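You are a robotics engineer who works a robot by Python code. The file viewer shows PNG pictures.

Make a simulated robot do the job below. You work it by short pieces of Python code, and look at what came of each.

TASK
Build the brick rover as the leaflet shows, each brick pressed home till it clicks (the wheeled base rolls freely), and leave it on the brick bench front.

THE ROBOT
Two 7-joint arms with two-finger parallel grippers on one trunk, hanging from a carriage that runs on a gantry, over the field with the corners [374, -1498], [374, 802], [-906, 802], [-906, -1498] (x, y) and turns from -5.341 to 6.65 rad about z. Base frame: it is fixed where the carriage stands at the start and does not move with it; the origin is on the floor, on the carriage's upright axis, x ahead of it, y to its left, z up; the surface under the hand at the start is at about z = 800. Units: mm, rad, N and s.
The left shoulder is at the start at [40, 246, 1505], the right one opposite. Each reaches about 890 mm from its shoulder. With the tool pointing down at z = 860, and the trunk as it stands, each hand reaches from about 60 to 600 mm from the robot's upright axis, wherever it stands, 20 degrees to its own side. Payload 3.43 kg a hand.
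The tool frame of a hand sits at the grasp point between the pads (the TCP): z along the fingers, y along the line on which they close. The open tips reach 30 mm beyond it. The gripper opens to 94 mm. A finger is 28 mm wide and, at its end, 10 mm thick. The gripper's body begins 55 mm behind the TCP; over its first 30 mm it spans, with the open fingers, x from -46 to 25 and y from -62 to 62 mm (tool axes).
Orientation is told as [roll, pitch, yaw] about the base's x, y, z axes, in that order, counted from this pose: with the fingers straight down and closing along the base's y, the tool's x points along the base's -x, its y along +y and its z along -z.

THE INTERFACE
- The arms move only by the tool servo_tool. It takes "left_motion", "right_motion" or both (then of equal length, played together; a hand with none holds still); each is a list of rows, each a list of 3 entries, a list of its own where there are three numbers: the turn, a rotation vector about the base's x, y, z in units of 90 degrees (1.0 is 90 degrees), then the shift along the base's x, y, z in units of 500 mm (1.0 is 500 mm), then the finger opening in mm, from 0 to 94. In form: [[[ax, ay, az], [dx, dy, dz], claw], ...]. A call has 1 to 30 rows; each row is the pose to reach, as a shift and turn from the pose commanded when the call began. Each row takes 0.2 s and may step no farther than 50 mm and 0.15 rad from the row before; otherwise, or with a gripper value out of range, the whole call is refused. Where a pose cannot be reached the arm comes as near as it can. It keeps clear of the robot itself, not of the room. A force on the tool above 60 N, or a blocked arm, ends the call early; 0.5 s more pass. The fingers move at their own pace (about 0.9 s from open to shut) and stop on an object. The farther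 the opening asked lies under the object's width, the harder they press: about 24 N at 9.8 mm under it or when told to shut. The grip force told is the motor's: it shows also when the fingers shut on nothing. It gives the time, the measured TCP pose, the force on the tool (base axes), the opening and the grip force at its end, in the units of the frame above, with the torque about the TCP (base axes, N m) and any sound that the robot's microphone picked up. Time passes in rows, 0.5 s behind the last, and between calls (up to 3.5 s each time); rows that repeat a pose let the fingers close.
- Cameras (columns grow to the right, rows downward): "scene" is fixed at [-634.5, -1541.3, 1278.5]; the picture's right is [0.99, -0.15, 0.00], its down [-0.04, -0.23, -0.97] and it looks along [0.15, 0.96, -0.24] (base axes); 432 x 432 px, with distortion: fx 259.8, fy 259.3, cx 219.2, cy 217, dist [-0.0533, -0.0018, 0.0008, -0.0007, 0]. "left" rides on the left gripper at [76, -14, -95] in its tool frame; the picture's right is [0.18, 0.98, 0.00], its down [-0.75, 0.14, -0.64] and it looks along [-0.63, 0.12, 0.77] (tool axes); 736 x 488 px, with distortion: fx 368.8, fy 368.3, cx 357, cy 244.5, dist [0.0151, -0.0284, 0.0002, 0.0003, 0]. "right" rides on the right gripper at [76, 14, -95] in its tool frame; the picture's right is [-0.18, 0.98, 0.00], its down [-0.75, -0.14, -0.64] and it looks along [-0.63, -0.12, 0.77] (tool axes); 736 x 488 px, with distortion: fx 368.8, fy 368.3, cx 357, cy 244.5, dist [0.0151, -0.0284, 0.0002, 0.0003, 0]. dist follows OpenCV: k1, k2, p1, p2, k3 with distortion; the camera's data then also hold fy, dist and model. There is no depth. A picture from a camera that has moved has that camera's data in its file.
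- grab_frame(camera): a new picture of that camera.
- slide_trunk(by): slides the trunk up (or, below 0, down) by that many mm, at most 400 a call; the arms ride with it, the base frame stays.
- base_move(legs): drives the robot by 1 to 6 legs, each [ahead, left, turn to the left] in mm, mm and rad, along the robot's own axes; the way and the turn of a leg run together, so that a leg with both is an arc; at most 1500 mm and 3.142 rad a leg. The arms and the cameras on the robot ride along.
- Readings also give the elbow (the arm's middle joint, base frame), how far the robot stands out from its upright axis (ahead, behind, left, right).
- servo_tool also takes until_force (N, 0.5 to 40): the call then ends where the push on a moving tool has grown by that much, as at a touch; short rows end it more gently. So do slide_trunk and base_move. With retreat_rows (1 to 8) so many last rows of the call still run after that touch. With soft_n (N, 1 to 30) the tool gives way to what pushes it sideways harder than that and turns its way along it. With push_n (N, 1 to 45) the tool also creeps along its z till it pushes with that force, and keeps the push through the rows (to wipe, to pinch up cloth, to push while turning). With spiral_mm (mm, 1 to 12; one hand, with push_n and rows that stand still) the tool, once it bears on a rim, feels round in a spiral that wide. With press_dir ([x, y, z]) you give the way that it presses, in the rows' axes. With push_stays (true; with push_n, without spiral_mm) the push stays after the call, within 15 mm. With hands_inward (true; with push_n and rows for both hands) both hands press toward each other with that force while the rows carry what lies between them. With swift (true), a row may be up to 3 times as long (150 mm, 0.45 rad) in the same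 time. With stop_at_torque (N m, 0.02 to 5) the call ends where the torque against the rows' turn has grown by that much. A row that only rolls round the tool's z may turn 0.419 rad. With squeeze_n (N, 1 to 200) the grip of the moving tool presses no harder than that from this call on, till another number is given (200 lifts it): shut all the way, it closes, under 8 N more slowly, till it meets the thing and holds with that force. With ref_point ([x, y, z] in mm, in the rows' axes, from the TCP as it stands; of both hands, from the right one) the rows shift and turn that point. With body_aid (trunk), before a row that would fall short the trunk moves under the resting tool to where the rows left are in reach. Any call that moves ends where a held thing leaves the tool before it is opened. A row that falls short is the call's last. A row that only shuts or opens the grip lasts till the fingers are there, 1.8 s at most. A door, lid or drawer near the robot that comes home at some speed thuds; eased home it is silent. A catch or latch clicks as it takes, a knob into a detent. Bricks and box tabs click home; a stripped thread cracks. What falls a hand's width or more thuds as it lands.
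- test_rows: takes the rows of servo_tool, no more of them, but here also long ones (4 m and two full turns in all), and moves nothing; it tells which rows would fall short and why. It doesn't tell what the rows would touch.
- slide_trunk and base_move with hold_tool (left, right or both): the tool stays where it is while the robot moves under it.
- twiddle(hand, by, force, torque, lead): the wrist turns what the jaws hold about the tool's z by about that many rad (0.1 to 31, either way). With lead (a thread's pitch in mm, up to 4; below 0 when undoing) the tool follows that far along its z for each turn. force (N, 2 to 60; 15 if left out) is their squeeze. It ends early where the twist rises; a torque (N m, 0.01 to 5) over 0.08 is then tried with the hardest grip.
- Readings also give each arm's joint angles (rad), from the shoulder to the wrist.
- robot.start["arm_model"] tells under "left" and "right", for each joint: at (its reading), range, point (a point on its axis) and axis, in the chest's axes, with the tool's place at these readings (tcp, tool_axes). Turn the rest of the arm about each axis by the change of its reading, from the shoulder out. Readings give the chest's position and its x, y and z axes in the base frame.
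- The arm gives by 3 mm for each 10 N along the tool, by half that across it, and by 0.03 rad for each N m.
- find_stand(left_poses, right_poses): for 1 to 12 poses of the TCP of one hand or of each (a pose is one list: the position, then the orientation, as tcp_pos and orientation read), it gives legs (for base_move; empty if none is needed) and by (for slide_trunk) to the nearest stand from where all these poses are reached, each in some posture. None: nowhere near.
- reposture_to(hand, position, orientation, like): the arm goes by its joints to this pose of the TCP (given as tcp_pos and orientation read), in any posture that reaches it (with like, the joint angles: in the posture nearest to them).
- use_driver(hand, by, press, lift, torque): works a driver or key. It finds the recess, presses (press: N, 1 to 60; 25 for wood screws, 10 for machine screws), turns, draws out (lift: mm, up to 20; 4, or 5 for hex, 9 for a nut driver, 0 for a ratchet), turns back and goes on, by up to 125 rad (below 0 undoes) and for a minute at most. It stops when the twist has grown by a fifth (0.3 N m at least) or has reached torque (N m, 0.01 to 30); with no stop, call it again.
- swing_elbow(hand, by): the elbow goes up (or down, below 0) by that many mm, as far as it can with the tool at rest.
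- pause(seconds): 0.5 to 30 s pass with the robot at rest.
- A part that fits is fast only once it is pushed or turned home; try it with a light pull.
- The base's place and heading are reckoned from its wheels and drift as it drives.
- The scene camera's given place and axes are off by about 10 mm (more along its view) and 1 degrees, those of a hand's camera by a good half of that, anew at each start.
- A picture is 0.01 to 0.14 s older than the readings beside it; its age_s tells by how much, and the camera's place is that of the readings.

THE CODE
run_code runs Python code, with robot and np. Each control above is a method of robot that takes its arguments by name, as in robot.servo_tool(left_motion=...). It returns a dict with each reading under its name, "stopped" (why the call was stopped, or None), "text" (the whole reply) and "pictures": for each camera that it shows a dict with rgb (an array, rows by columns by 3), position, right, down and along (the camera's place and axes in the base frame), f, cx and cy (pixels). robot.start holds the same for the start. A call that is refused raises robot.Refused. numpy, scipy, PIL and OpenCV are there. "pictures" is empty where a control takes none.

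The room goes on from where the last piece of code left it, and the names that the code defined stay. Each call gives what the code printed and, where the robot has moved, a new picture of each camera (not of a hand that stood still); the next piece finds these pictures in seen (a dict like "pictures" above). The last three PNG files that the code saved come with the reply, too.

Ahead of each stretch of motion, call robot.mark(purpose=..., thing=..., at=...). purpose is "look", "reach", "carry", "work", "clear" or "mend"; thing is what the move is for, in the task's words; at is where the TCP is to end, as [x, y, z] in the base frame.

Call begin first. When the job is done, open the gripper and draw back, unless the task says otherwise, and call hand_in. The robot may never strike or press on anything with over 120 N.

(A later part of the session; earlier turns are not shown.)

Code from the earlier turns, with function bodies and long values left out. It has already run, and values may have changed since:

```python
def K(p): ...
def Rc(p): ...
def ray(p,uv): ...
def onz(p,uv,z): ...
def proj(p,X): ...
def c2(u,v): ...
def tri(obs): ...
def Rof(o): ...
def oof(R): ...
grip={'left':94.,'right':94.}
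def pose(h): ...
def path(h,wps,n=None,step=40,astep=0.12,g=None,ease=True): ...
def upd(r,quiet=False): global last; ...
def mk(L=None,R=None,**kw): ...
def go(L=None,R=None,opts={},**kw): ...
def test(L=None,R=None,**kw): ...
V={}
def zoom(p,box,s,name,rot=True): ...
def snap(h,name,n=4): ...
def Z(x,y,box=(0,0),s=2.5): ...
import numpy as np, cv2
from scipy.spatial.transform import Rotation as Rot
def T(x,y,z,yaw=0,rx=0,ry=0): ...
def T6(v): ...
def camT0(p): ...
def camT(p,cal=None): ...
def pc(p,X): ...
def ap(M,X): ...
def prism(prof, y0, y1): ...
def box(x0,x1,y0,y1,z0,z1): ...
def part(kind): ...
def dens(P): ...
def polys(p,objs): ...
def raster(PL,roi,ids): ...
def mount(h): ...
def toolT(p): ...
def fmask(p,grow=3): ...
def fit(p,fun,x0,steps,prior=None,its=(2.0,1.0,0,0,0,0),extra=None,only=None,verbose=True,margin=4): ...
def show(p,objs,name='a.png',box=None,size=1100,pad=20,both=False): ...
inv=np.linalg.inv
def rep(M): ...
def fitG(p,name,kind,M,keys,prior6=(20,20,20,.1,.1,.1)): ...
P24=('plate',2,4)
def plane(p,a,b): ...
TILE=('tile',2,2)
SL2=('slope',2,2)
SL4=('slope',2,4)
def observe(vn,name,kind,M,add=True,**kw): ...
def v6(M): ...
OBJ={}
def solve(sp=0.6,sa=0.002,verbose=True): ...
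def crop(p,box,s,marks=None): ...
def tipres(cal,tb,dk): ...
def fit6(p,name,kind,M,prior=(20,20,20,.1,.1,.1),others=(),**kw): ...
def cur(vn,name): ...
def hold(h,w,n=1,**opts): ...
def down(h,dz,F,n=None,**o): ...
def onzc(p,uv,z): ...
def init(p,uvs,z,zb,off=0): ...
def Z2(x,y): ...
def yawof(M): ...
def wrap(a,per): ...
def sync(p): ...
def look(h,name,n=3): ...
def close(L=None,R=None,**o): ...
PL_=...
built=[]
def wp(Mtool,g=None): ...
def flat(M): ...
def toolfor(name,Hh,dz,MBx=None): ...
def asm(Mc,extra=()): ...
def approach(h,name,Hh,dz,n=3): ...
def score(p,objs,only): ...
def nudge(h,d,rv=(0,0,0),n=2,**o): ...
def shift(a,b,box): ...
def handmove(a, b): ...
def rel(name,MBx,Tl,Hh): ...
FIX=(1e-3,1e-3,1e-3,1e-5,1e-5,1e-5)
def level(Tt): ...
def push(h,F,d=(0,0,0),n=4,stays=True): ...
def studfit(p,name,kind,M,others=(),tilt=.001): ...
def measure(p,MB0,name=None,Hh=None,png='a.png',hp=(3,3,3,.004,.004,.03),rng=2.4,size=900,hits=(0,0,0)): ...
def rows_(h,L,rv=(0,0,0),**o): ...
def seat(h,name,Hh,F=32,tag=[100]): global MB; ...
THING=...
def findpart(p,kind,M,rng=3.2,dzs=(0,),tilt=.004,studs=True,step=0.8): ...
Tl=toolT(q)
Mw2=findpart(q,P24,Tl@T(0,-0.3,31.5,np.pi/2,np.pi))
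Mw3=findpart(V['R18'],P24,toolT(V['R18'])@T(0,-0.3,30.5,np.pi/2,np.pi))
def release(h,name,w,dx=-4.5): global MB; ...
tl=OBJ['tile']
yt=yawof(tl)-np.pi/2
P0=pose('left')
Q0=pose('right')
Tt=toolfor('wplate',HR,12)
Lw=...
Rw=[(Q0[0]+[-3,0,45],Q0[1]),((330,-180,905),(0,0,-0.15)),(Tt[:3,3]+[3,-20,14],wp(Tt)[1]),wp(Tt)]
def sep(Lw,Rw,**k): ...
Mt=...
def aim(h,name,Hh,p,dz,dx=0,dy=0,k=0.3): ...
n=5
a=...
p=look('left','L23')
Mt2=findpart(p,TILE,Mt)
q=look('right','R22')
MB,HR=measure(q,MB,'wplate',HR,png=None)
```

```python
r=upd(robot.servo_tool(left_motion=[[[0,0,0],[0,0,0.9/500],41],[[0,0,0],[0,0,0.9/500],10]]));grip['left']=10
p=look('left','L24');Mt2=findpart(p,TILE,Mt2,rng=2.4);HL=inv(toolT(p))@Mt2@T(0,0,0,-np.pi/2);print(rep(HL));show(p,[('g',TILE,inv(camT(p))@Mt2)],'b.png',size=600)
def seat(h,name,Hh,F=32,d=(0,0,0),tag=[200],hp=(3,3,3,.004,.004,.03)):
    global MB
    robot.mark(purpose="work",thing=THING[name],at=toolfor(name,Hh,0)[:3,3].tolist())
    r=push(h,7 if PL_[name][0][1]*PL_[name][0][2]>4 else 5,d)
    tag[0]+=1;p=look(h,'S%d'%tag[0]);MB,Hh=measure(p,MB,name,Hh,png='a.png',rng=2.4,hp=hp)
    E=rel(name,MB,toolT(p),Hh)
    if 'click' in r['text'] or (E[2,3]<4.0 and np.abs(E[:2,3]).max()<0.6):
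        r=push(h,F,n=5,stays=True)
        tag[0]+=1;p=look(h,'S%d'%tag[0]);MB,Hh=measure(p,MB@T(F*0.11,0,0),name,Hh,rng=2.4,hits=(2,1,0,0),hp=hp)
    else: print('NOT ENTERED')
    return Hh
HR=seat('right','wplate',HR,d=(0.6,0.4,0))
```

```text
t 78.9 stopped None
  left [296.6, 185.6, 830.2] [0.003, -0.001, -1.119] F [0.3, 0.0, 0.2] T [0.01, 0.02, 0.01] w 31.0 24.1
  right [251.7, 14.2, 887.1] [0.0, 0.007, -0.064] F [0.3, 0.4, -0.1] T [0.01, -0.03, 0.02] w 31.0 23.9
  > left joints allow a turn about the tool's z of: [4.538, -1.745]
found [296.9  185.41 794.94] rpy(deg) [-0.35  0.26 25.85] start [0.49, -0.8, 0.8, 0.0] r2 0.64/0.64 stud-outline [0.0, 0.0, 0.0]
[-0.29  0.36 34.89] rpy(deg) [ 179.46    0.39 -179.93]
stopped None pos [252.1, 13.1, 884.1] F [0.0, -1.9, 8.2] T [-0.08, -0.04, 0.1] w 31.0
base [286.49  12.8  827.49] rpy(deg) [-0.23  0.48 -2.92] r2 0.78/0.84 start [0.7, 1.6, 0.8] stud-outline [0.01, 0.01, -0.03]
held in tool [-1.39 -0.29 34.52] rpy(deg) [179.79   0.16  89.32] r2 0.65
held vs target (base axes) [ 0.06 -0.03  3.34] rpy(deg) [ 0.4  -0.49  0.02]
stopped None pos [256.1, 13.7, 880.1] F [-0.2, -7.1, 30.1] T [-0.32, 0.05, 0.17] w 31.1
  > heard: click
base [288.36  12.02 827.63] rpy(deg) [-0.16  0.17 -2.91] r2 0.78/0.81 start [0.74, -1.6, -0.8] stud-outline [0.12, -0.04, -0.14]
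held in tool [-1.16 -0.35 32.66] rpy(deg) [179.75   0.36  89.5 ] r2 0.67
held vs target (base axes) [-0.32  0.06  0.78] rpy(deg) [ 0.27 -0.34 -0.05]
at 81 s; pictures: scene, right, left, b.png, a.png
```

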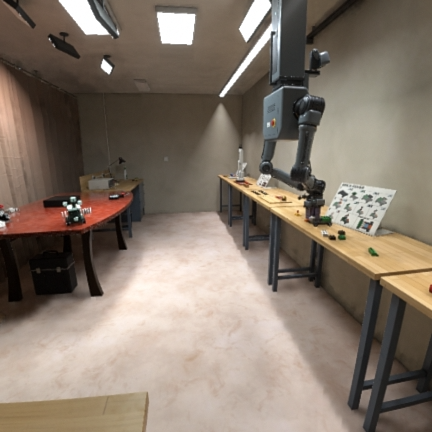

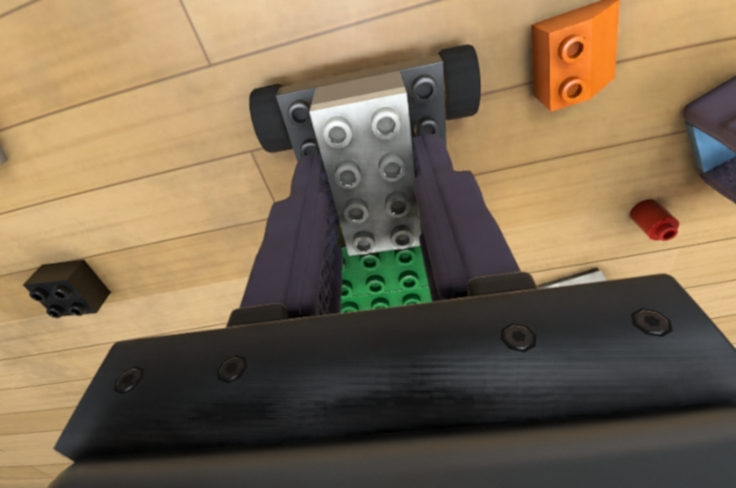

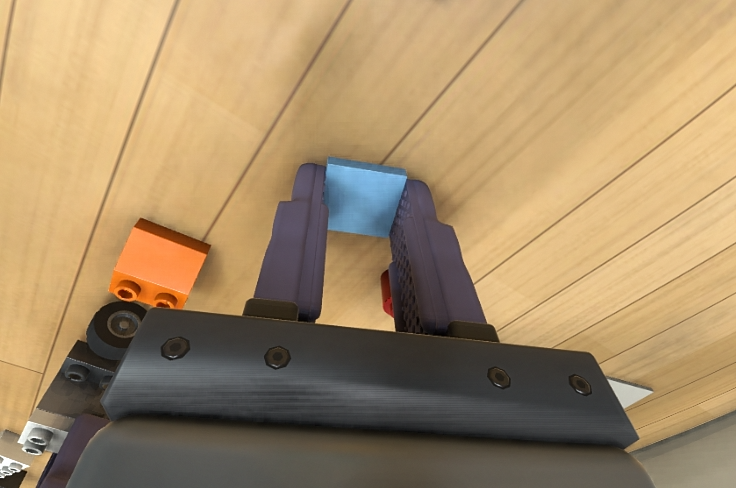

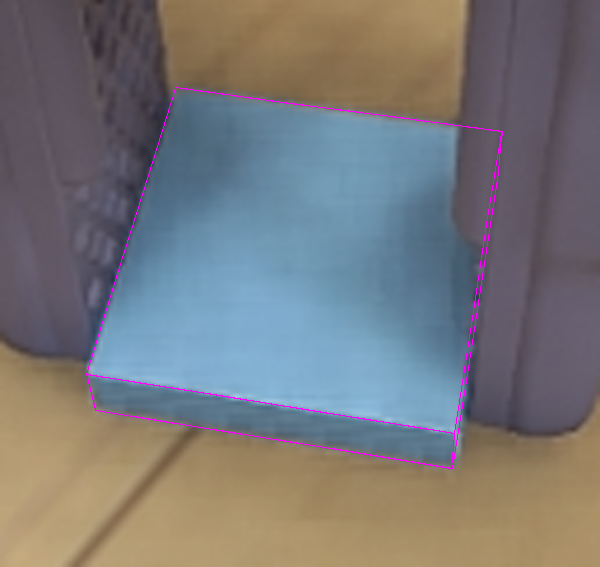

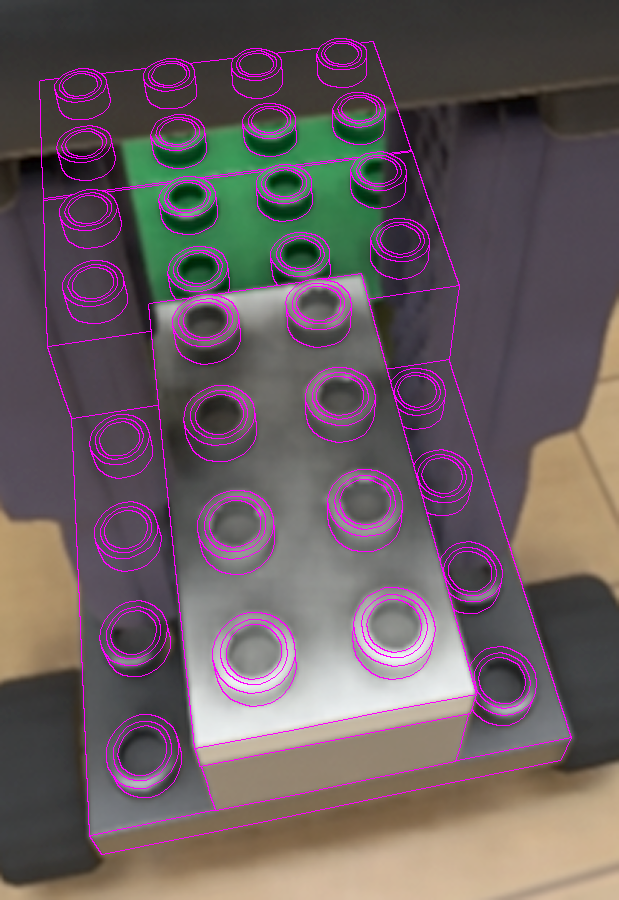

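```python
release('right','wplate',43)
gs=OBJ['gslope'];ys=yawof(gs)
p=look('left','L25')
P0=pose('left');Q0=pose('right')
Tt=toolfor('tile',HL,12)
Rw=[(Q0[0]+[0,-3,28],Q0[1],45),((268,-250,908),(0,0,-0.2),65),((gs[0,3]-2,gs[1,3]+12,888),(0,0,ys),78),((gs[0,3],gs[1,3],864),(0,0,ys),78)]
Lw=[(P0[0]+[0,0,50],P0[1]),((285,130,905),(0,0,-0.65)),(Tt[:3,3]+[3,18,10],wp(Tt)[1]),wp(Tt)]
if sep(Lw,Rw,step=32):
    robot.mark(purpose="carry",thing=THING['tile'],at=Tt[:3,3].tolist())
    r=go(Lw,Rw,step=32)
    if not r['stopped']:
        p=look('left','L26');q=look('right','R23')
        MB,HL2=measure(p,MB,'tile',HL,hp=(.5,.5,.5,.003,.003,.02))
        Ms=findpart(q,SL4,gs);print(rep(inv(toolT(q))@Ms));show(q,[('g',SL4,inv(camT(q))@Ms)],'b.png',size=600)
```

```text
stopped None pos [251.7, 14.4, 880.5] F [-0.3, 0.4, 0.9] T [-0.09, -0.11, -0.01] w 31.2
t 83.1 stopped None
  left [297.3, 185.0, 831.2] [0.003, -0.001, -1.119] F [0.3, -0.1, 0.2] T [-0.02, 0.01, -0.02] w 31.0 23.4
  right [251.6, 14.2, 880.6] [-0.003, 0.005, -0.062] F [-0.3, -0.5, 0.0] T [-0.05, -0.02, 0.02] w 43.1 0.0
  > right joints allow a turn about the tool's z of: [0.698, -6.283]
base [284.95  13.94 827.42] rpy(deg) [ 0.01  0.25 -3.21] r2 0.69/0.72 start [0.52, 0.8, 1.6] stud-outline [-0.02, 0.04, 0.0]
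gap 185 rows 23 every row is in reach
t 88.2 stopped None
  left [269.5, 15.8, 901.0] [0.009, 0.005, -0.057] F [0.3, -0.4, 0.2] T [-0.02, 0.0, -0.02] w 31.0 23.8
  right [286.4, -511.6, 865.7] [0.006, 0.009, -0.401] F [0.7, 0.0, -0.6] T [-0.01, -0.03, -0.02] w 78.0 0.0
  > left joints allow a turn about the tool's z of: [6.283, -1.571]
  > right joints allow a turn about the tool's z of: [5.76, -4.712]
base [285.43  14.16 829.08] rpy(deg) [-0.19 -0.09 -3.16] r2 0.66/0.78 start [0.51, 0.8, 0.8] stud-outline [-0.02, -0.02, -0.01]
held in tool [-0.09  0.23 34.28] rpy(deg) [179.65  -0.24 179.72] r2 0.57
held vs target (base axes) [ 0.14  1.49 12.48] rpy(deg) [0.33 0.64 0.21]
found [ 285.07 -509.23  796.13] rpy(deg) [ -0.04  -0.29 -23.38] start [0.72, -0.8, -0.0, 0.0] r2 0.85/0.90 stud-outline [-0.19, 0.05, 0.65]
[ 1.47  1.15 69.46] rpy(deg) [ 179.68    0.79 -179.63]
at 88 s; pictures: scene, right, left, a.png, b.png
```

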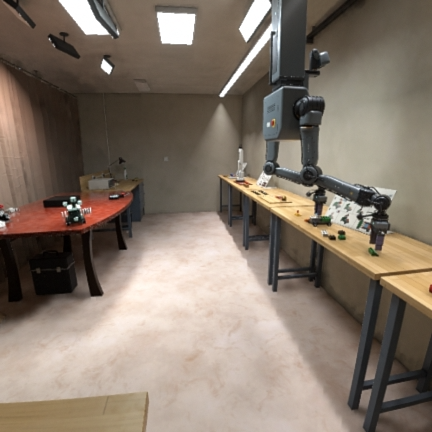

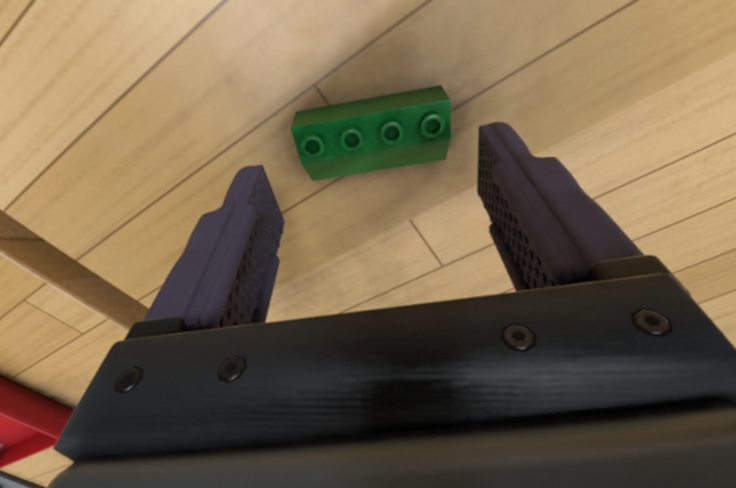

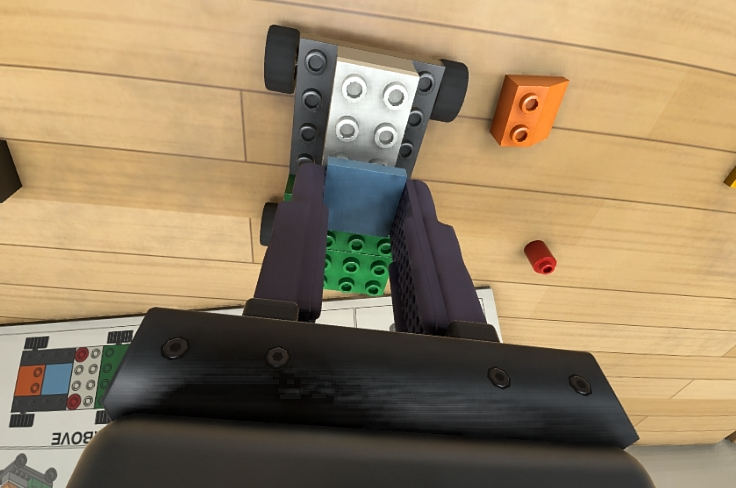

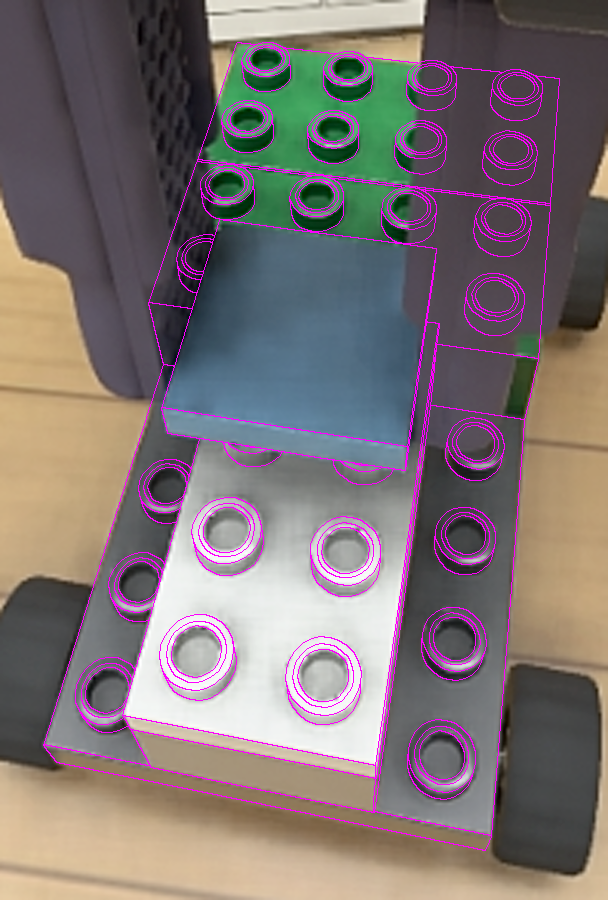

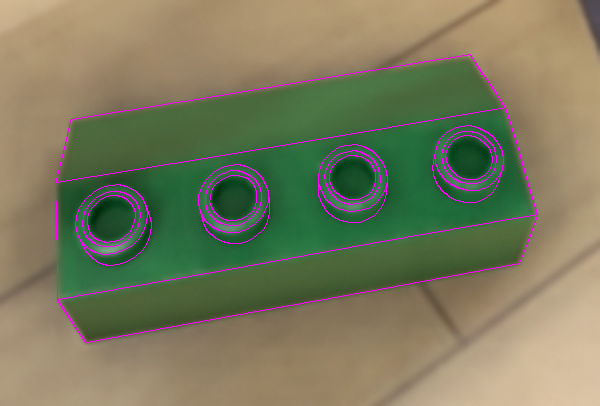

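```python
HL=HL2
n=5
a=dict(left_motion=path('left',[aim('left','tile',HL,p,5.6,dx=0.1)],n=n),right_motion=path('right',[((Ms[0,3],Ms[1,3],Ms[2,3]+37),(0,0,yawof(Ms)),74)],n=n))
r=upd(robot.servo_tool(**a));grip['right']=74
if not r['stopped']:
    r=close(R=40)
    q=look('right','R24');Ms2=findpart(q,SL4,Ms);HR=inv(toolT(q))@Ms2;print(rep(HR))
    p=look('left','L27');MB,HL2=measure(p,MB,'tile',HL,hp=(.3,.3,.3,.002,.002,.02))
```

```text
t 89.7 stopped None
  left [269.7, 14.0, 893.8] [0.009, 0.005, -0.057] F [0.4, 0.4, -0.1] T [-0.02, 0.02, 0.01] w 31.0 24.1
  right [285.0, -509.3, 834.7] [0.001, -0.009, -0.409] F [0.1, -0.2, -0.9] T [0.03, 0.01, 0.01] w 74.6 0.1
  > left joints allow a turn about the tool's z of: [6.283, -1.396]
  > right joints allow a turn about the tool's z of: [5.76, -4.887]
t 90.5 stopped None
  left [269.7, 14.0, 893.8] [0.009, 0.005, -0.057] F [-0.2, 0.1, 0.8] T [-0.02, 0.0, 0.01] w 31.0 23.9
  right [284.9, -509.2, 834.6] [0.001, -0.009, -0.409] F [0.2, 0.1, 0.2] T [0.01, -0.01, -0.01] w 62.7 23.8
  > right joints allow a turn about the tool's z of: [5.76, -4.887]
found [ 286.21 -508.99  795.52] rpy(deg) [ -0.29  -0.13 -23.25] start [0.68, 0.8, 0.8, 0.0] r2 0.78/0.83 stud-outline [0.01, -0.06, -0.01]
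[-0.7  -0.47 37.67] rpy(deg) [179.59  -0.41 179.76]
base [284.11  12.05 827.58] rpy(deg) [-0.06 -0.07 -3.24] r2 0.68/0.77 start [0.56, -1.6, -2.4] stud-outline [0.02, 0.06, -0.09]
held in tool [-0.42  0.41 34.83] rpy(deg) [179.71  -0.54 179.72] r2 0.47
held vs target (base axes) [0.1  1.28 4.76] rpy(deg) [0.21 0.88 0.19]
at 91 s; pictures: scene, right, left, a.png
```

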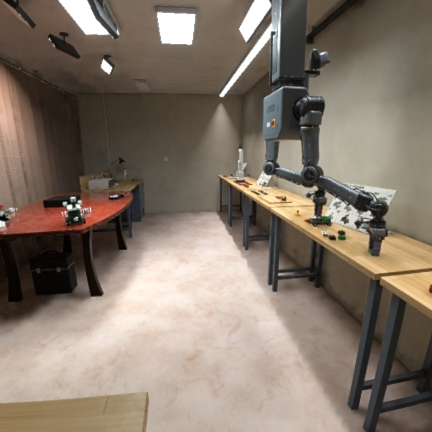

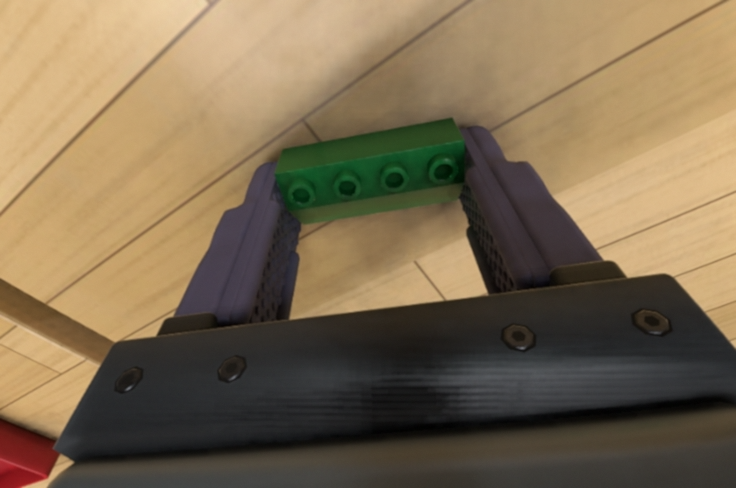

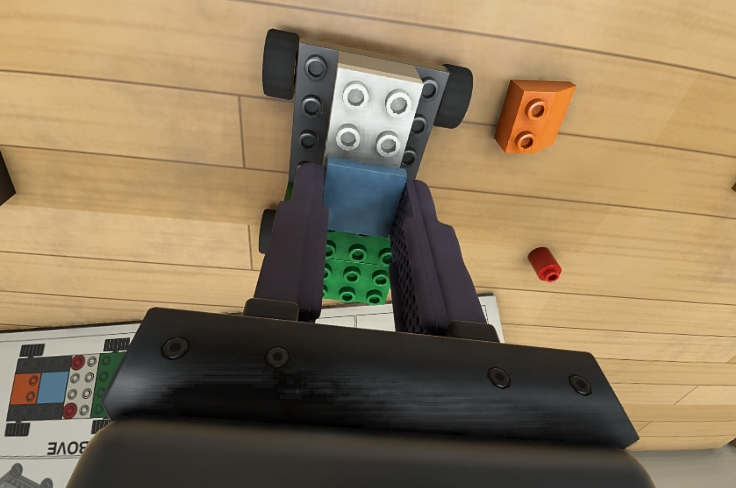

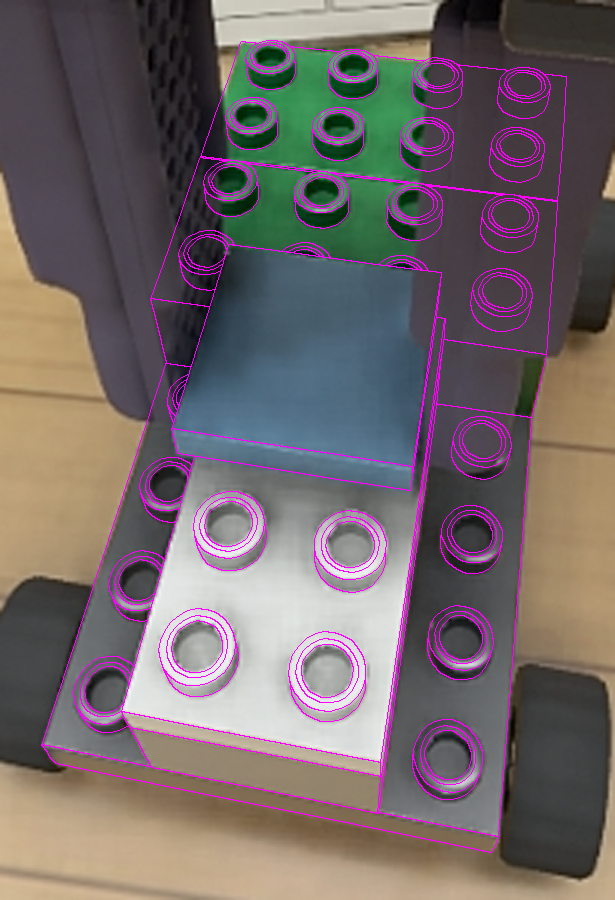

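```python
def corr(h,name,Hh,p,dz,dx=0,dy=0,k=0.5,n=2):
    r=robot.servo_tool(**{h+'_motion':path(h,[aim(h,name,Hh,p,dz,dx,dy,k)],n=n)});upd(r,True);print(r['stopped'],r[h+'_wrist_force'])
corr('left','tile',HL,p,5.3,k=0.5)
p=look('left','L28');MB,_=measure(p,MB,'tile',HL,hp=FIX,png=None)
```

```text
None [0.3, -0.5, 0.0]
base [285.53  13.01 827.61] rpy(deg) [-0.04  0.03 -3.22] r2 0.68/0.75 start [0.57, 1.6, 0.8] stud-outline [-0.03, 0.01, -0.0]
held in tool [-0.09  0.23 34.28] rpy(deg) [179.65  -0.24 179.72] r2 0.54
held vs target (base axes) [0.27 0.05 5.32] rpy(deg) [-0.32  0.05  0.19]
at 91 s; pictures: scene
```

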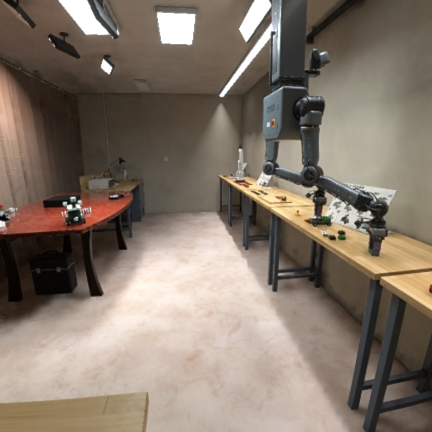

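```python
HL=seat('left','tile',HL,F=22,d=(-0.2,0,0),hp=(.2,.2,.2,.001,.001,.01))
```

```text
stopped None pos [268.8, 13.5, 890.8] F [0.3, 1.0, 6.3] T [0.0, -0.04, 0.0] w 31.0
base [285.47  13.11 828.89] rpy(deg) [-0.02 -0.07 -3.19] r2 0.71/0.78 start [0.44, 0.8, 0.0] stud-outline [0.03, 0.03, -0.05]
held in tool [-0.13  0.21 34.43] rpy(deg) [ 179.65   -0.24 -179.94] r2 0.63
held vs target (base axes) [ 0.55 -0.04  2.74] rpy(deg) [-0.33  0.06 -0.2 ]
stopped None pos [273.3, 13.1, 887.9] F [0.4, 3.3, 22.3] T [0.18, -0.01, -0.04] w 31.0
  > heard: click
base [287.26  12.93 828.87] rpy(deg) [ 0.04 -0.11 -3.05] r2 0.70/0.77 start [0.63, -0.8, 0.0] stud-outline [0.03, 0.07, -0.1]
held in tool [-0.4   0.45 34.83] rpy(deg) [179.67  -0.15 179.95] r2 0.64
held vs target (base axes) [ 0.83  0.12 -0.92] rpy(deg) [-0.31 -0.35 -0.08]
at 93 s; pictures: scene, left, a.png
```

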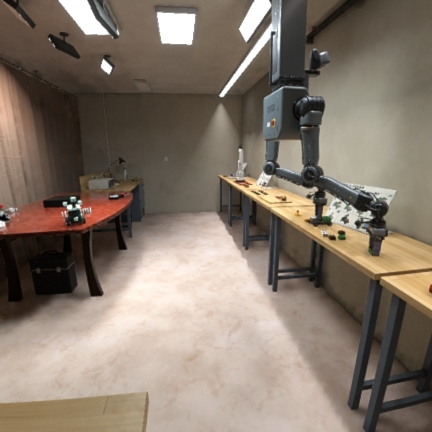

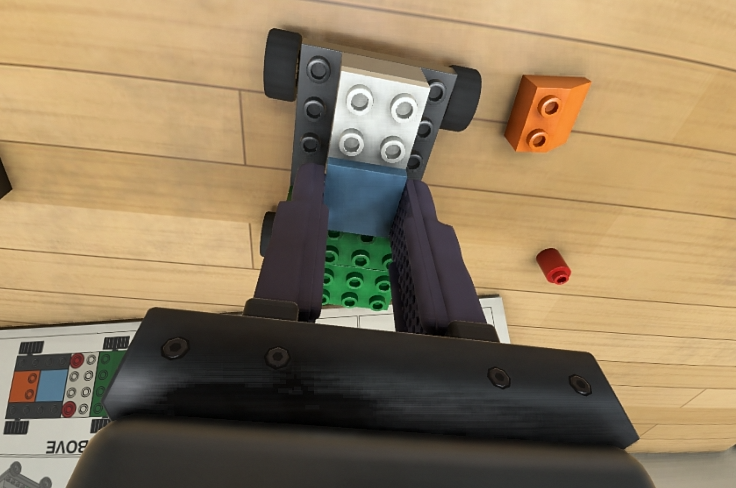

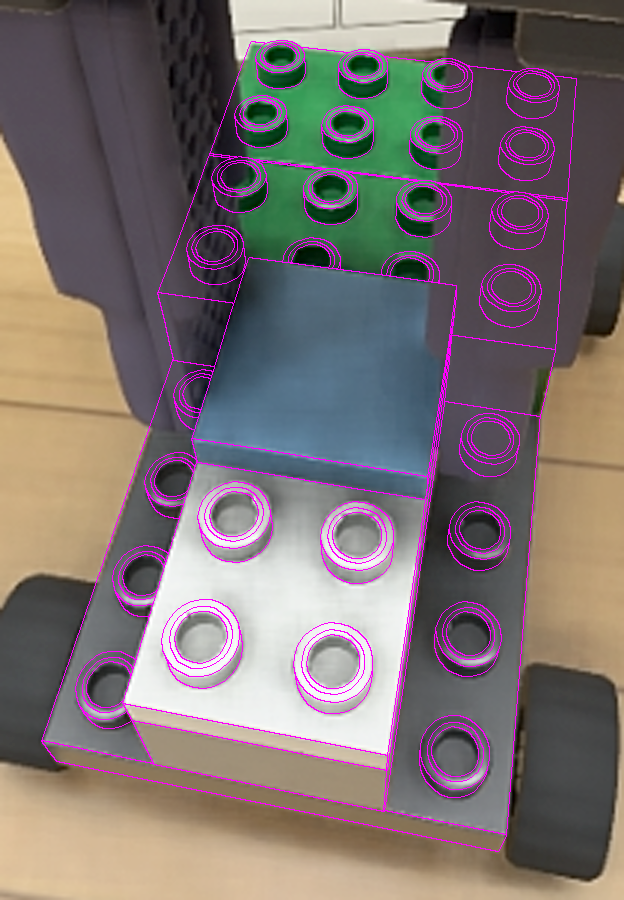

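```python
release('left','tile',43,dx=-3)
og=OBJ['orange'];yo=yawof(og)-np.pi
P0=pose('left')
Lw=[(P0[0]+[0,0,22],P0[1],44),((252,75,905),(0,0,-1.0),47),((og[0,3],og[1,3],885),(0,0,yo),48),((og[0,3],og[1,3],864),(0,0,yo),48)]
test(Lw,step=25)
robot.mark(purpose="reach",thing=THING['orange'],at=[og[0,3],og[1,3],833])
r=go(Lw,step=25)
if not r['stopped']:
    p=look('left','L29');Mo=findpart(p,SL2,og);print(rep(inv(toolT(p))@Mo));show(p,[('g',SL2,inv(camT(p))@Mo)],'b.png',size=600)
```

```text
stopped None pos [268.3, 14.6, 887.7] F [1.0, 0.2, 0.4] T [-0.01, -0.1, -0.03] w 31.0
t 95.4 stopped None
  left [268.7, 14.7, 887.8] [0.0, -0.004, -0.059] F [-1.2, 0.1, -0.2] T [0.0, -0.04, 0.03] w 43.1 0.0
  right [284.3, -510.0, 834.0] [0.001, -0.009, -0.409] F [0.2, -0.1, 0.0] T [0.01, -0.02, 0.02] w 62.7 24.2
  > left joints allow a turn about the tool's z of: [6.109, -1.396]
base [285.12  13.2  828.41] rpy(deg) [ 0.02  0.   -3.18] r2 0.69/0.78 start [0.6, 0.8, 0.0] stud-outline [-0.01, 0.06, -0.05]
every row is in reach
t 99.6 stopped None
  left [243.3, 104.8, 862.6] [0.002, 0.003, -1.482] F [-0.7, 0.2, 0.1] T [0.01, -0.03, 0.01] w 48.0 0.0
  right [284.2, -510.0, 833.9] [0.001, -0.009, -0.409] F [0.0, -0.4, 0.2] T [0.05, 0.0, 0.01] w 62.7 24.2
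  > left joints allow a turn about the tool's z of: [4.538, -2.618]
found [242.01 105.17 796.28] rpy(deg) [ 0.11 -0.16 95.52] start [0.49, -0.8, 1.6, 0.0] r2 0.62/0.75 stud-outline [-0.08, 0.42, 0.57]
[-0.55  0.26 67.75] rpy(deg) [-179.81    0.09   -0.35]
at 100 s; pictures: scene, left, b.png
```

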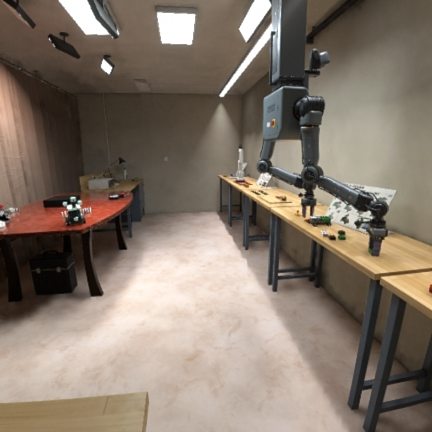

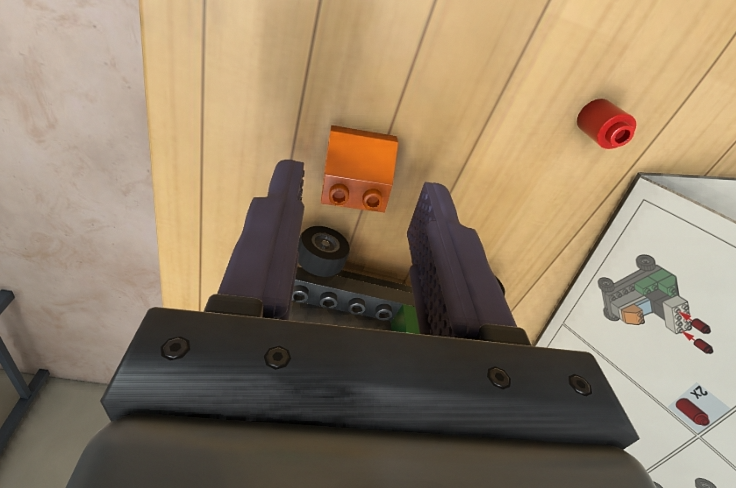

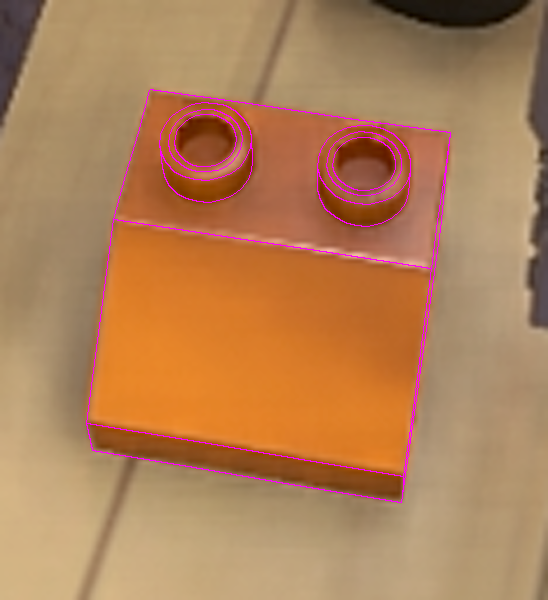

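```python
r=go([((Mo[0,3],Mo[1,3]-0.2,796+36.8),(0,0,yawof(Mo)-np.pi),41)],step=15)
r=close(L=10)
p=look('left','L30');Mo2=findpart(p,SL2,Mo);HL=inv(toolT(p))@Mo2;print(rep(HL))
Mo3=findpart(p,SL2,Mo2,rng=0,studs=False);HLo=inv(toolT(p))@Mo3;print(rep(HLo))
q=look('right','R25')
P0=pose('left');Q0=pose('right')
Tt=toolfor('orange',HL,12,MB@T(-3,0,0))
Lw=[(P0[0]+[0,0,50],P0[1]),((238,70,910),(0,0,-0.8)),(Tt[:3,3]+[0,8,9],wp(Tt)[1]),wp(Tt)]
Rw=[(Q0[0]+[0,3,50],Q0[1]),((300,-250,915),(0,0,-0.1))]
if r['left_grip_width']>28 and sep(Lw,Rw,step=28):
    robot.mark(purpose="carry",thing=THING['orange'],at=Tt[:3,3].tolist())
    r=go(Lw,Rw,step=28)
    if not r['stopped']:
        p=look('left','L31')
        MB,HL2=measure(p,MB,'orange',HL,hp=(.5,.5,.5,.002,.002,.02))
```

```text
t 101.1 stopped None
  left [243.6, 104.5, 833.0] [-0.001, 0.004, -1.474] F [0.3, 0.2, 0.3] T [0.01, -0.02, 0.01] w 41.1 0.0
  right [284.2, -510.0, 833.9] [0.001, -0.009, -0.409] F [-1.3, 0.1, -1.4] T [0.0, 0.01, -0.03] w 62.7 24.1
  > left joints allow a turn about the tool's z of: [4.538, -2.269]
t 101.9 stopped None
  left [243.7, 104.5, 833.0] [-0.001, 0.004, -1.474] F [-0.4, -0.3, 0.3] T [0.01, 0.02, -0.03] w 31.1 23.9
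  right [284.3, -510.0, 833.9] [0.001, -0.009, -0.409] F [-0.5, 0.0, -0.1] T [0.0, -0.02, 0.03] w 62.7 23.2
  > left joints allow a turn about the tool's z of: [4.538, -2.269]
found [244.51 105.3  795.64] rpy(deg) [ 0.11 -1.06 95.85] start [0.45, -0.0, -2.4, 0.0] r2 0.54/0.66 stud-outline [-0.09, 0.33, 0.34]
[-0.22  0.4  36.27] rpy(deg) [-179.83    0.9    -0.3 ]
found [244.56 105.04 795.36] rpy(deg) [ 0.11 -1.49 95.88] start [0.47, 0.0, 0.0, 0.0] r2 0.57/0.57 stud-outline [0.0, 0.0, 0.0]
[-0.48  0.43 36.55] rpy(deg) [-179.83    1.33   -0.33]
gap 274 rows 18 every row is in reach
t 106.1 stopped None
  left [232.7, 15.5, 902.5] [0.005, -0.02, -0.066] F [-0.2, 0.0, -0.2] T [0.01, -0.02, 0.01] w 31.1 24.2
  right [298.3, -247.5, 912.6] [0.001, 0.003, -0.1] F [1.4, 0.0, 0.5] T [0.03, 0.01, -0.01] w 62.7 24.3
  > left joints allow a turn about the tool's z of: [6.283, -1.745]
  > right joints allow a turn about the tool's z of: [1.92, -5.061]
base [282.9   12.64 828.75] rpy(deg) [-0.08  0.04 -3.13] r2 0.67/0.77 start [0.63, -1.6, -0.8] stud-outline [-0.14, 0.0, 0.12]
held in tool [-0.33  0.39 36.31] rpy(deg) [-179.83    0.96    0.28] r2 0.86
held vs target (base axes) [-2.83 -0.08 11.68] rpy(deg) [ 0.16 -0.19 -0.88]
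at 106 s; pictures: scene, right, left, a.png
```

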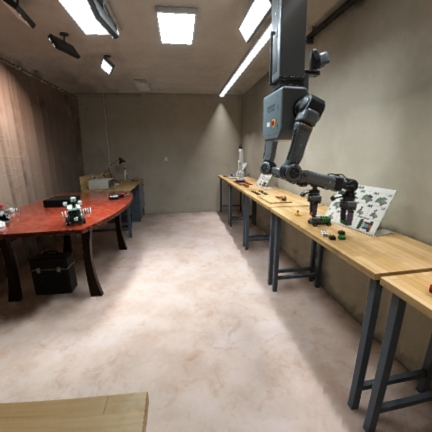

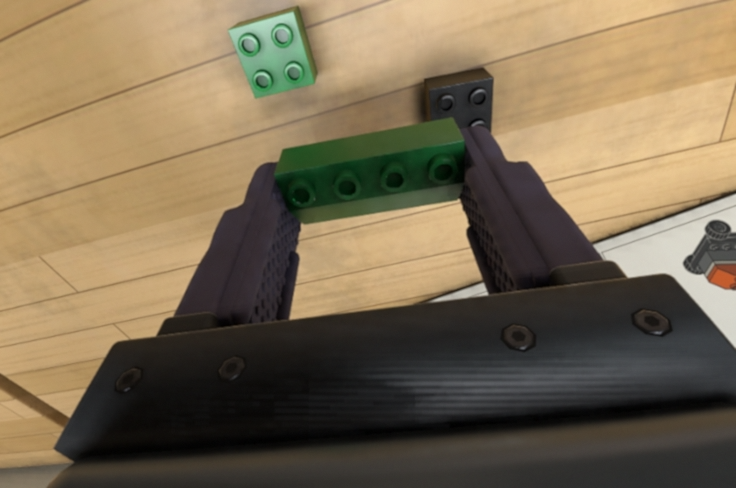

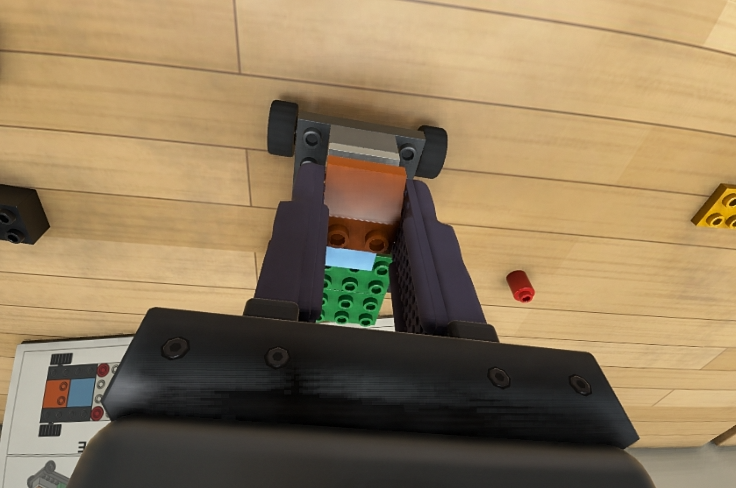

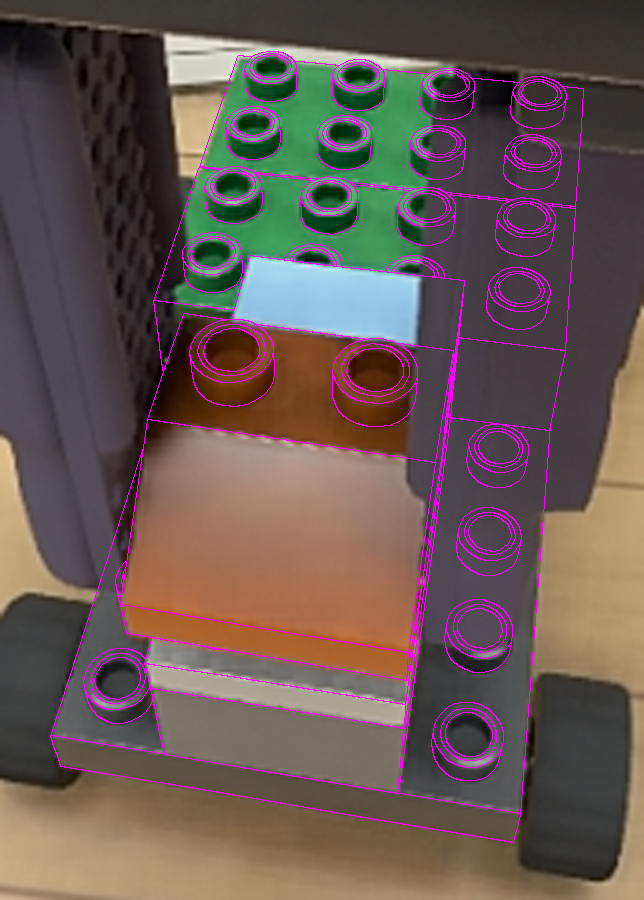

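```python
def onbench(p,kind,M,**k):
    Mf=findpart(p,kind,flat(M),tilt=3e-4,studs=False,**k)
    if kind[0] not in('tile','round'):
        STUD[0]=True
        try: Ms=fit6(p,'o',kind,Mf,prior=(5,5,5,3e-4,3e-4,.002 if kind[1]*kind[2]<8 else .02),its=(0,0,0,0),verbose=False,margin=2)
        finally: STUD[0]=False
        print(' outline',rep(inv(toolT(p))@Mf),'\n studs  ',rep(inv(toolT(p))@Ms));return Mf,Ms
    print(' outline',rep(inv(toolT(p))@Mf));return Mf,Mf
Mf,Ms_=onbench(V['L30'],SL2,Mo2,rng=0.8)
HL=inv(toolT(V['L30']))@Ms_
MB,HL2=measure(p,MB,'orange',HL,hp=(.3,.3,.3,1e-4,1e-4,.002),png=None,rng=0)
```

```text
found [244.71 104.76 795.29] rpy(deg) [ 0.   -0.01 95.93] start [0.38, -0.8, 0.0, 0.0] r2 0.50/0.50 stud-outline [0.0, 0.0, 0.0]
 outline [-0.78  0.55 36.62] rpy(deg) [-179.94   -0.15   -0.38] 
 studs   [-1.15  0.59 37.1 ] rpy(deg) [-179.94   -0.15   -0.37]
base [282.82  12.65 828.82] rpy(deg) [-0.03  0.1  -3.1 ] r2 0.67/0.77 start [0.64, 0.0, 0.0] stud-outline [-0.11, 0.03, 0.08]
held in tool [-1.22  0.44 37.11] rpy(deg) [-179.94   -0.15   -0.27] r2 0.84
held vs target (base axes) [-1.89  0.01 10.78] rpy(deg) [ 0.2  -1.36 -0.36]
at 106 s; pictures: none, as the robot has not moved
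```

```python
HL=T(-0.55,0.43,36.5,np.radians(-0.2),np.radians(-179.9),np.radians(0.4))
print(rep(rel('orange',MB,toolT(p),HL)))
w1=aim('left','orange',HL,p,5.6,dx=-1.6,k=1);w2=aim('left','orange',HL,p,5.3,dx=0.4,k=1)
rows=path('left',[w1],n=3)+[path('left',[w2],n=1)[0]]
rows=rows[:3]+[[(np.array(rows[2][0])*.5+np.array(rows[3][0])*.5).tolist(),(np.array(rows[2][1])*.5+np.array(rows[3][1])*.5).tolist(),rows[2][2]]]+rows[3:]
r=upd(robot.servo_tool(left_motion=rows),True);print(r['stopped'],r['left_wrist_force'])
p=look('left','L32');MB,_=measure(p,MB,'orange',HL,hp=FIX)
```

```text
[-2.57  0.   11.37] rpy(deg) [ 0.17 -0.81 -0.43]
None [-0.3, -1.2, -0.6]
base [284.9   13.64 828.24] rpy(deg) [ 0.1   0.05 -3.13] r2 0.68/0.75 start [0.59, 1.6, 0.8] stud-outline [-0.16, 0.01, 0.15]
held in tool [-0.55  0.43 36.5 ] rpy(deg) [-179.9    0.4   -0.2] r2 0.84
held vs target (base axes) [0.29 0.44 5.79] rpy(deg) [-0.28  0.13  0.14]
at 108 s; pictures: scene, left, a.png
```

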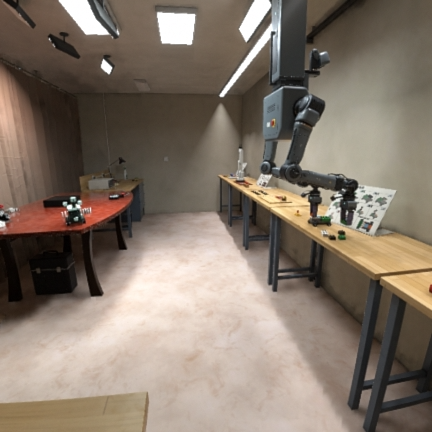

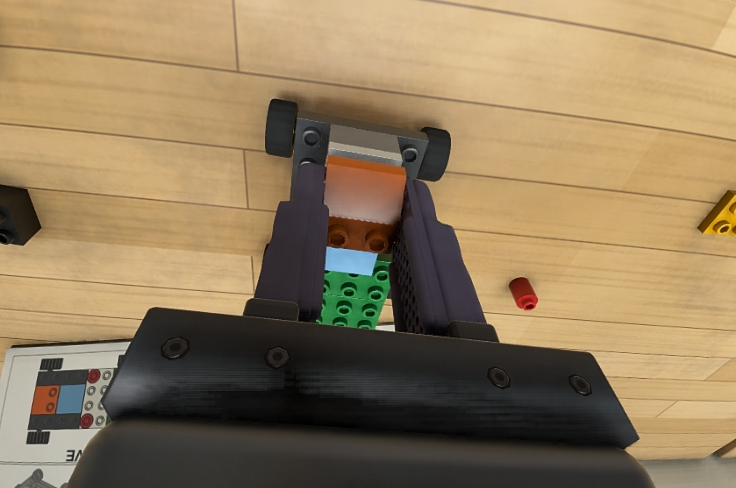

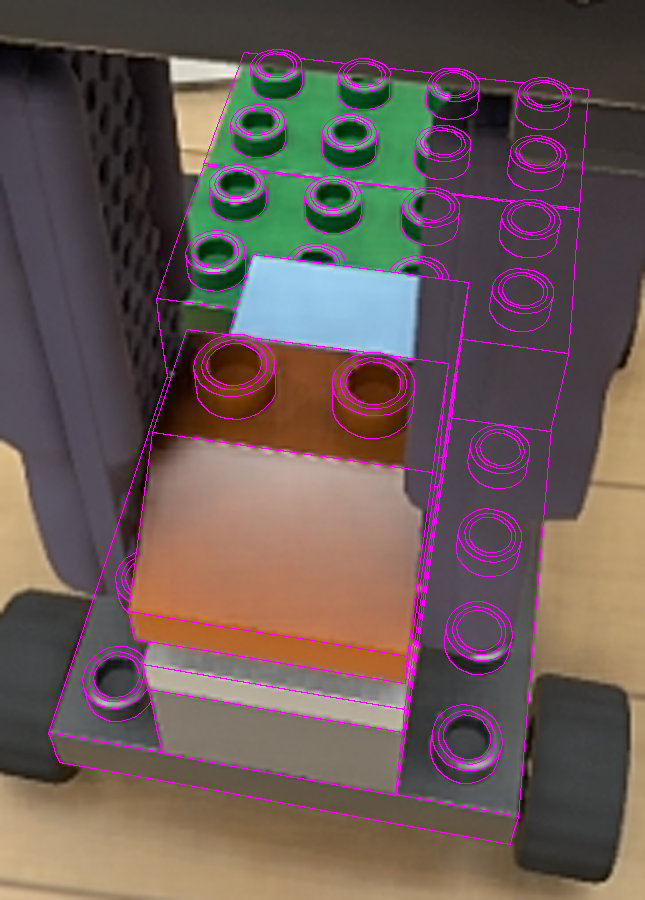

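```python
HL=seat('left','orange',HL,F=22,d=(0,-0.4,0),hp=FIX)
```

```text
stopped None pos [236.9, 15.0, 894.2] F [0.0, 0.6, 6.3] T [0.11, 0.05, -0.03] w 31.1
base [284.57  13.13 827.12] rpy(deg) [-0.03  0.13 -3.15] r2 0.69/0.77 start [0.54, -0.8, -0.8] stud-outline [0.03, 0.02, -0.05]
held in tool [-0.55  0.43 36.5 ] rpy(deg) [-179.9    0.4   -0.2] r2 0.84
held vs target (base axes) [ 0.47 -0.49  3.37] rpy(deg) [-0.14  0.27  0.09]
stopped None pos [239.4, 14.4, 895.0] F [-0.1, 1.9, 21.6] T [0.33, 0.07, 0.03] w 31.1
base [286.57  13.7  829.21] rpy(deg) [ 0.01 -0.12 -3.05] r2 0.69/0.78 start [0.5, 1.6, 1.6] stud-outline [-0.16, 0.01, 0.12]
held in tool [-0.55  0.43 36.5 ] rpy(deg) [-179.9    0.4   -0.2] r2 0.72
held vs target (base axes) [ 0.49 -0.61  2.9 ] rpy(deg) [-0.    0.39  0.15]
at 110 s; pictures: scene, left, a.png
```

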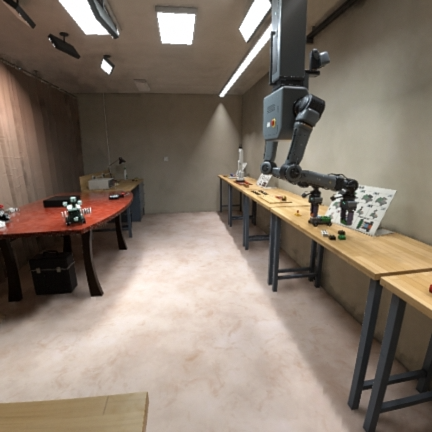

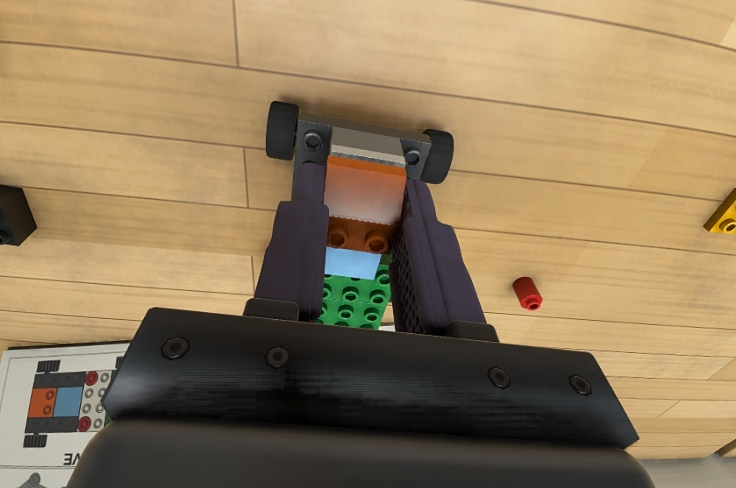

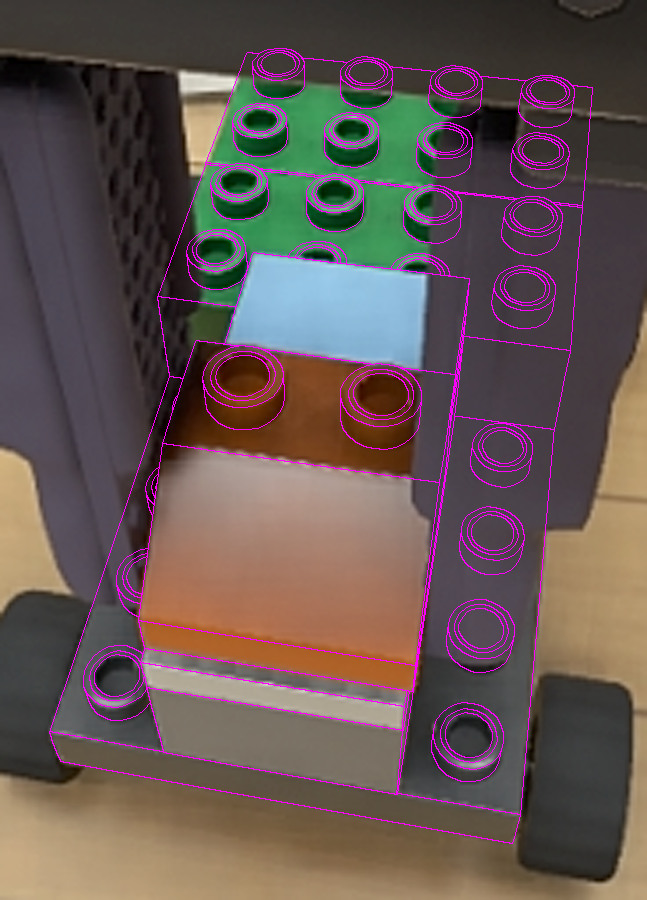

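```python
robot.mark(purpose="mend",thing=THING['orange'],at=toolfor('orange',HL,3)[:3,3].tolist())
rows=[[[0,0,0],[0,y/500,0],grip['left']] for y in(0,0,0.4,0.8,1.1,1.1)]
r=upd(robot.servo_tool(left_motion=rows,push_n=5,push_stays=True))
p=look('left','L33');MB,_=measure(p,MB@T(-2,0,0),'orange',HL,hp=(.3,.3,.3,1e-4,1e-4,.002),png=None)
```

```text
t 111.2 stopped None
  left [237.1, 16.8, 893.3] [-0.004, -0.003, -0.057] F [0.0, -1.6, 5.3] T [-0.02, 0.02, -0.02] w 31.1 23.6
  right [299.6, -250.0, 913.8] [0.0, 0.003, -0.097] F [-0.3, -0.8, 0.1] T [-0.03, 0.05, 0.0] w 62.7 24.2
  > left joints allow a turn about the tool's z of: [6.283, -1.571]
base [283.78  13.07 828.37] rpy(deg) [-0.13  0.09 -3.08] r2 0.69/0.77 start [0.55, -1.6, -0.8] stud-outline [0.08, 0.06, -0.1]
held in tool [-0.61  0.22 36.33] rpy(deg) [-179.9     0.4    -0.04] r2 0.85
held vs target (base axes) [ 0.78 -0.01  2.14] rpy(deg) [-0.26  0.17 -0.14]
at 111 s; pictures: scene
```

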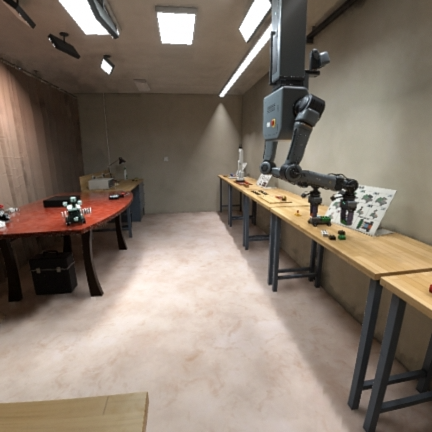

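```python
HL=_
robot.mark(purpose="work",thing=THING['orange'],at=toolfor('orange',HL,0)[:3,3].tolist())
r=push('left',22,n=5)
p=look('left','L34');MB,_=measure(p,MB@T(2.5,0,0),'orange',HL,hp=(.3,.3,.3,1e-4,1e-4,.002))
```

```text
stopped None pos [238.9, 14.8, 889.8] F [0.5, 1.6, 22.4] T [0.07, 0.15, 0.0] w 31.1
  > heard: click
base [287.79  12.1  828.12] rpy(deg) [-0.01 -0.2  -2.88] r2 0.68/0.76 start [0.62, 1.6, -0.8] stud-outline [-0.13, 0.03, 0.11]
held in tool [-0.61  0.39 36.14] rpy(deg) [-179.9     0.4    -0.04] r2 0.79
held vs target (base axes) [ 0.68  0.19 -0.77] rpy(deg) [-0.45  0.37 -0.19]
at 112 s; pictures: scene, left, a.png
```

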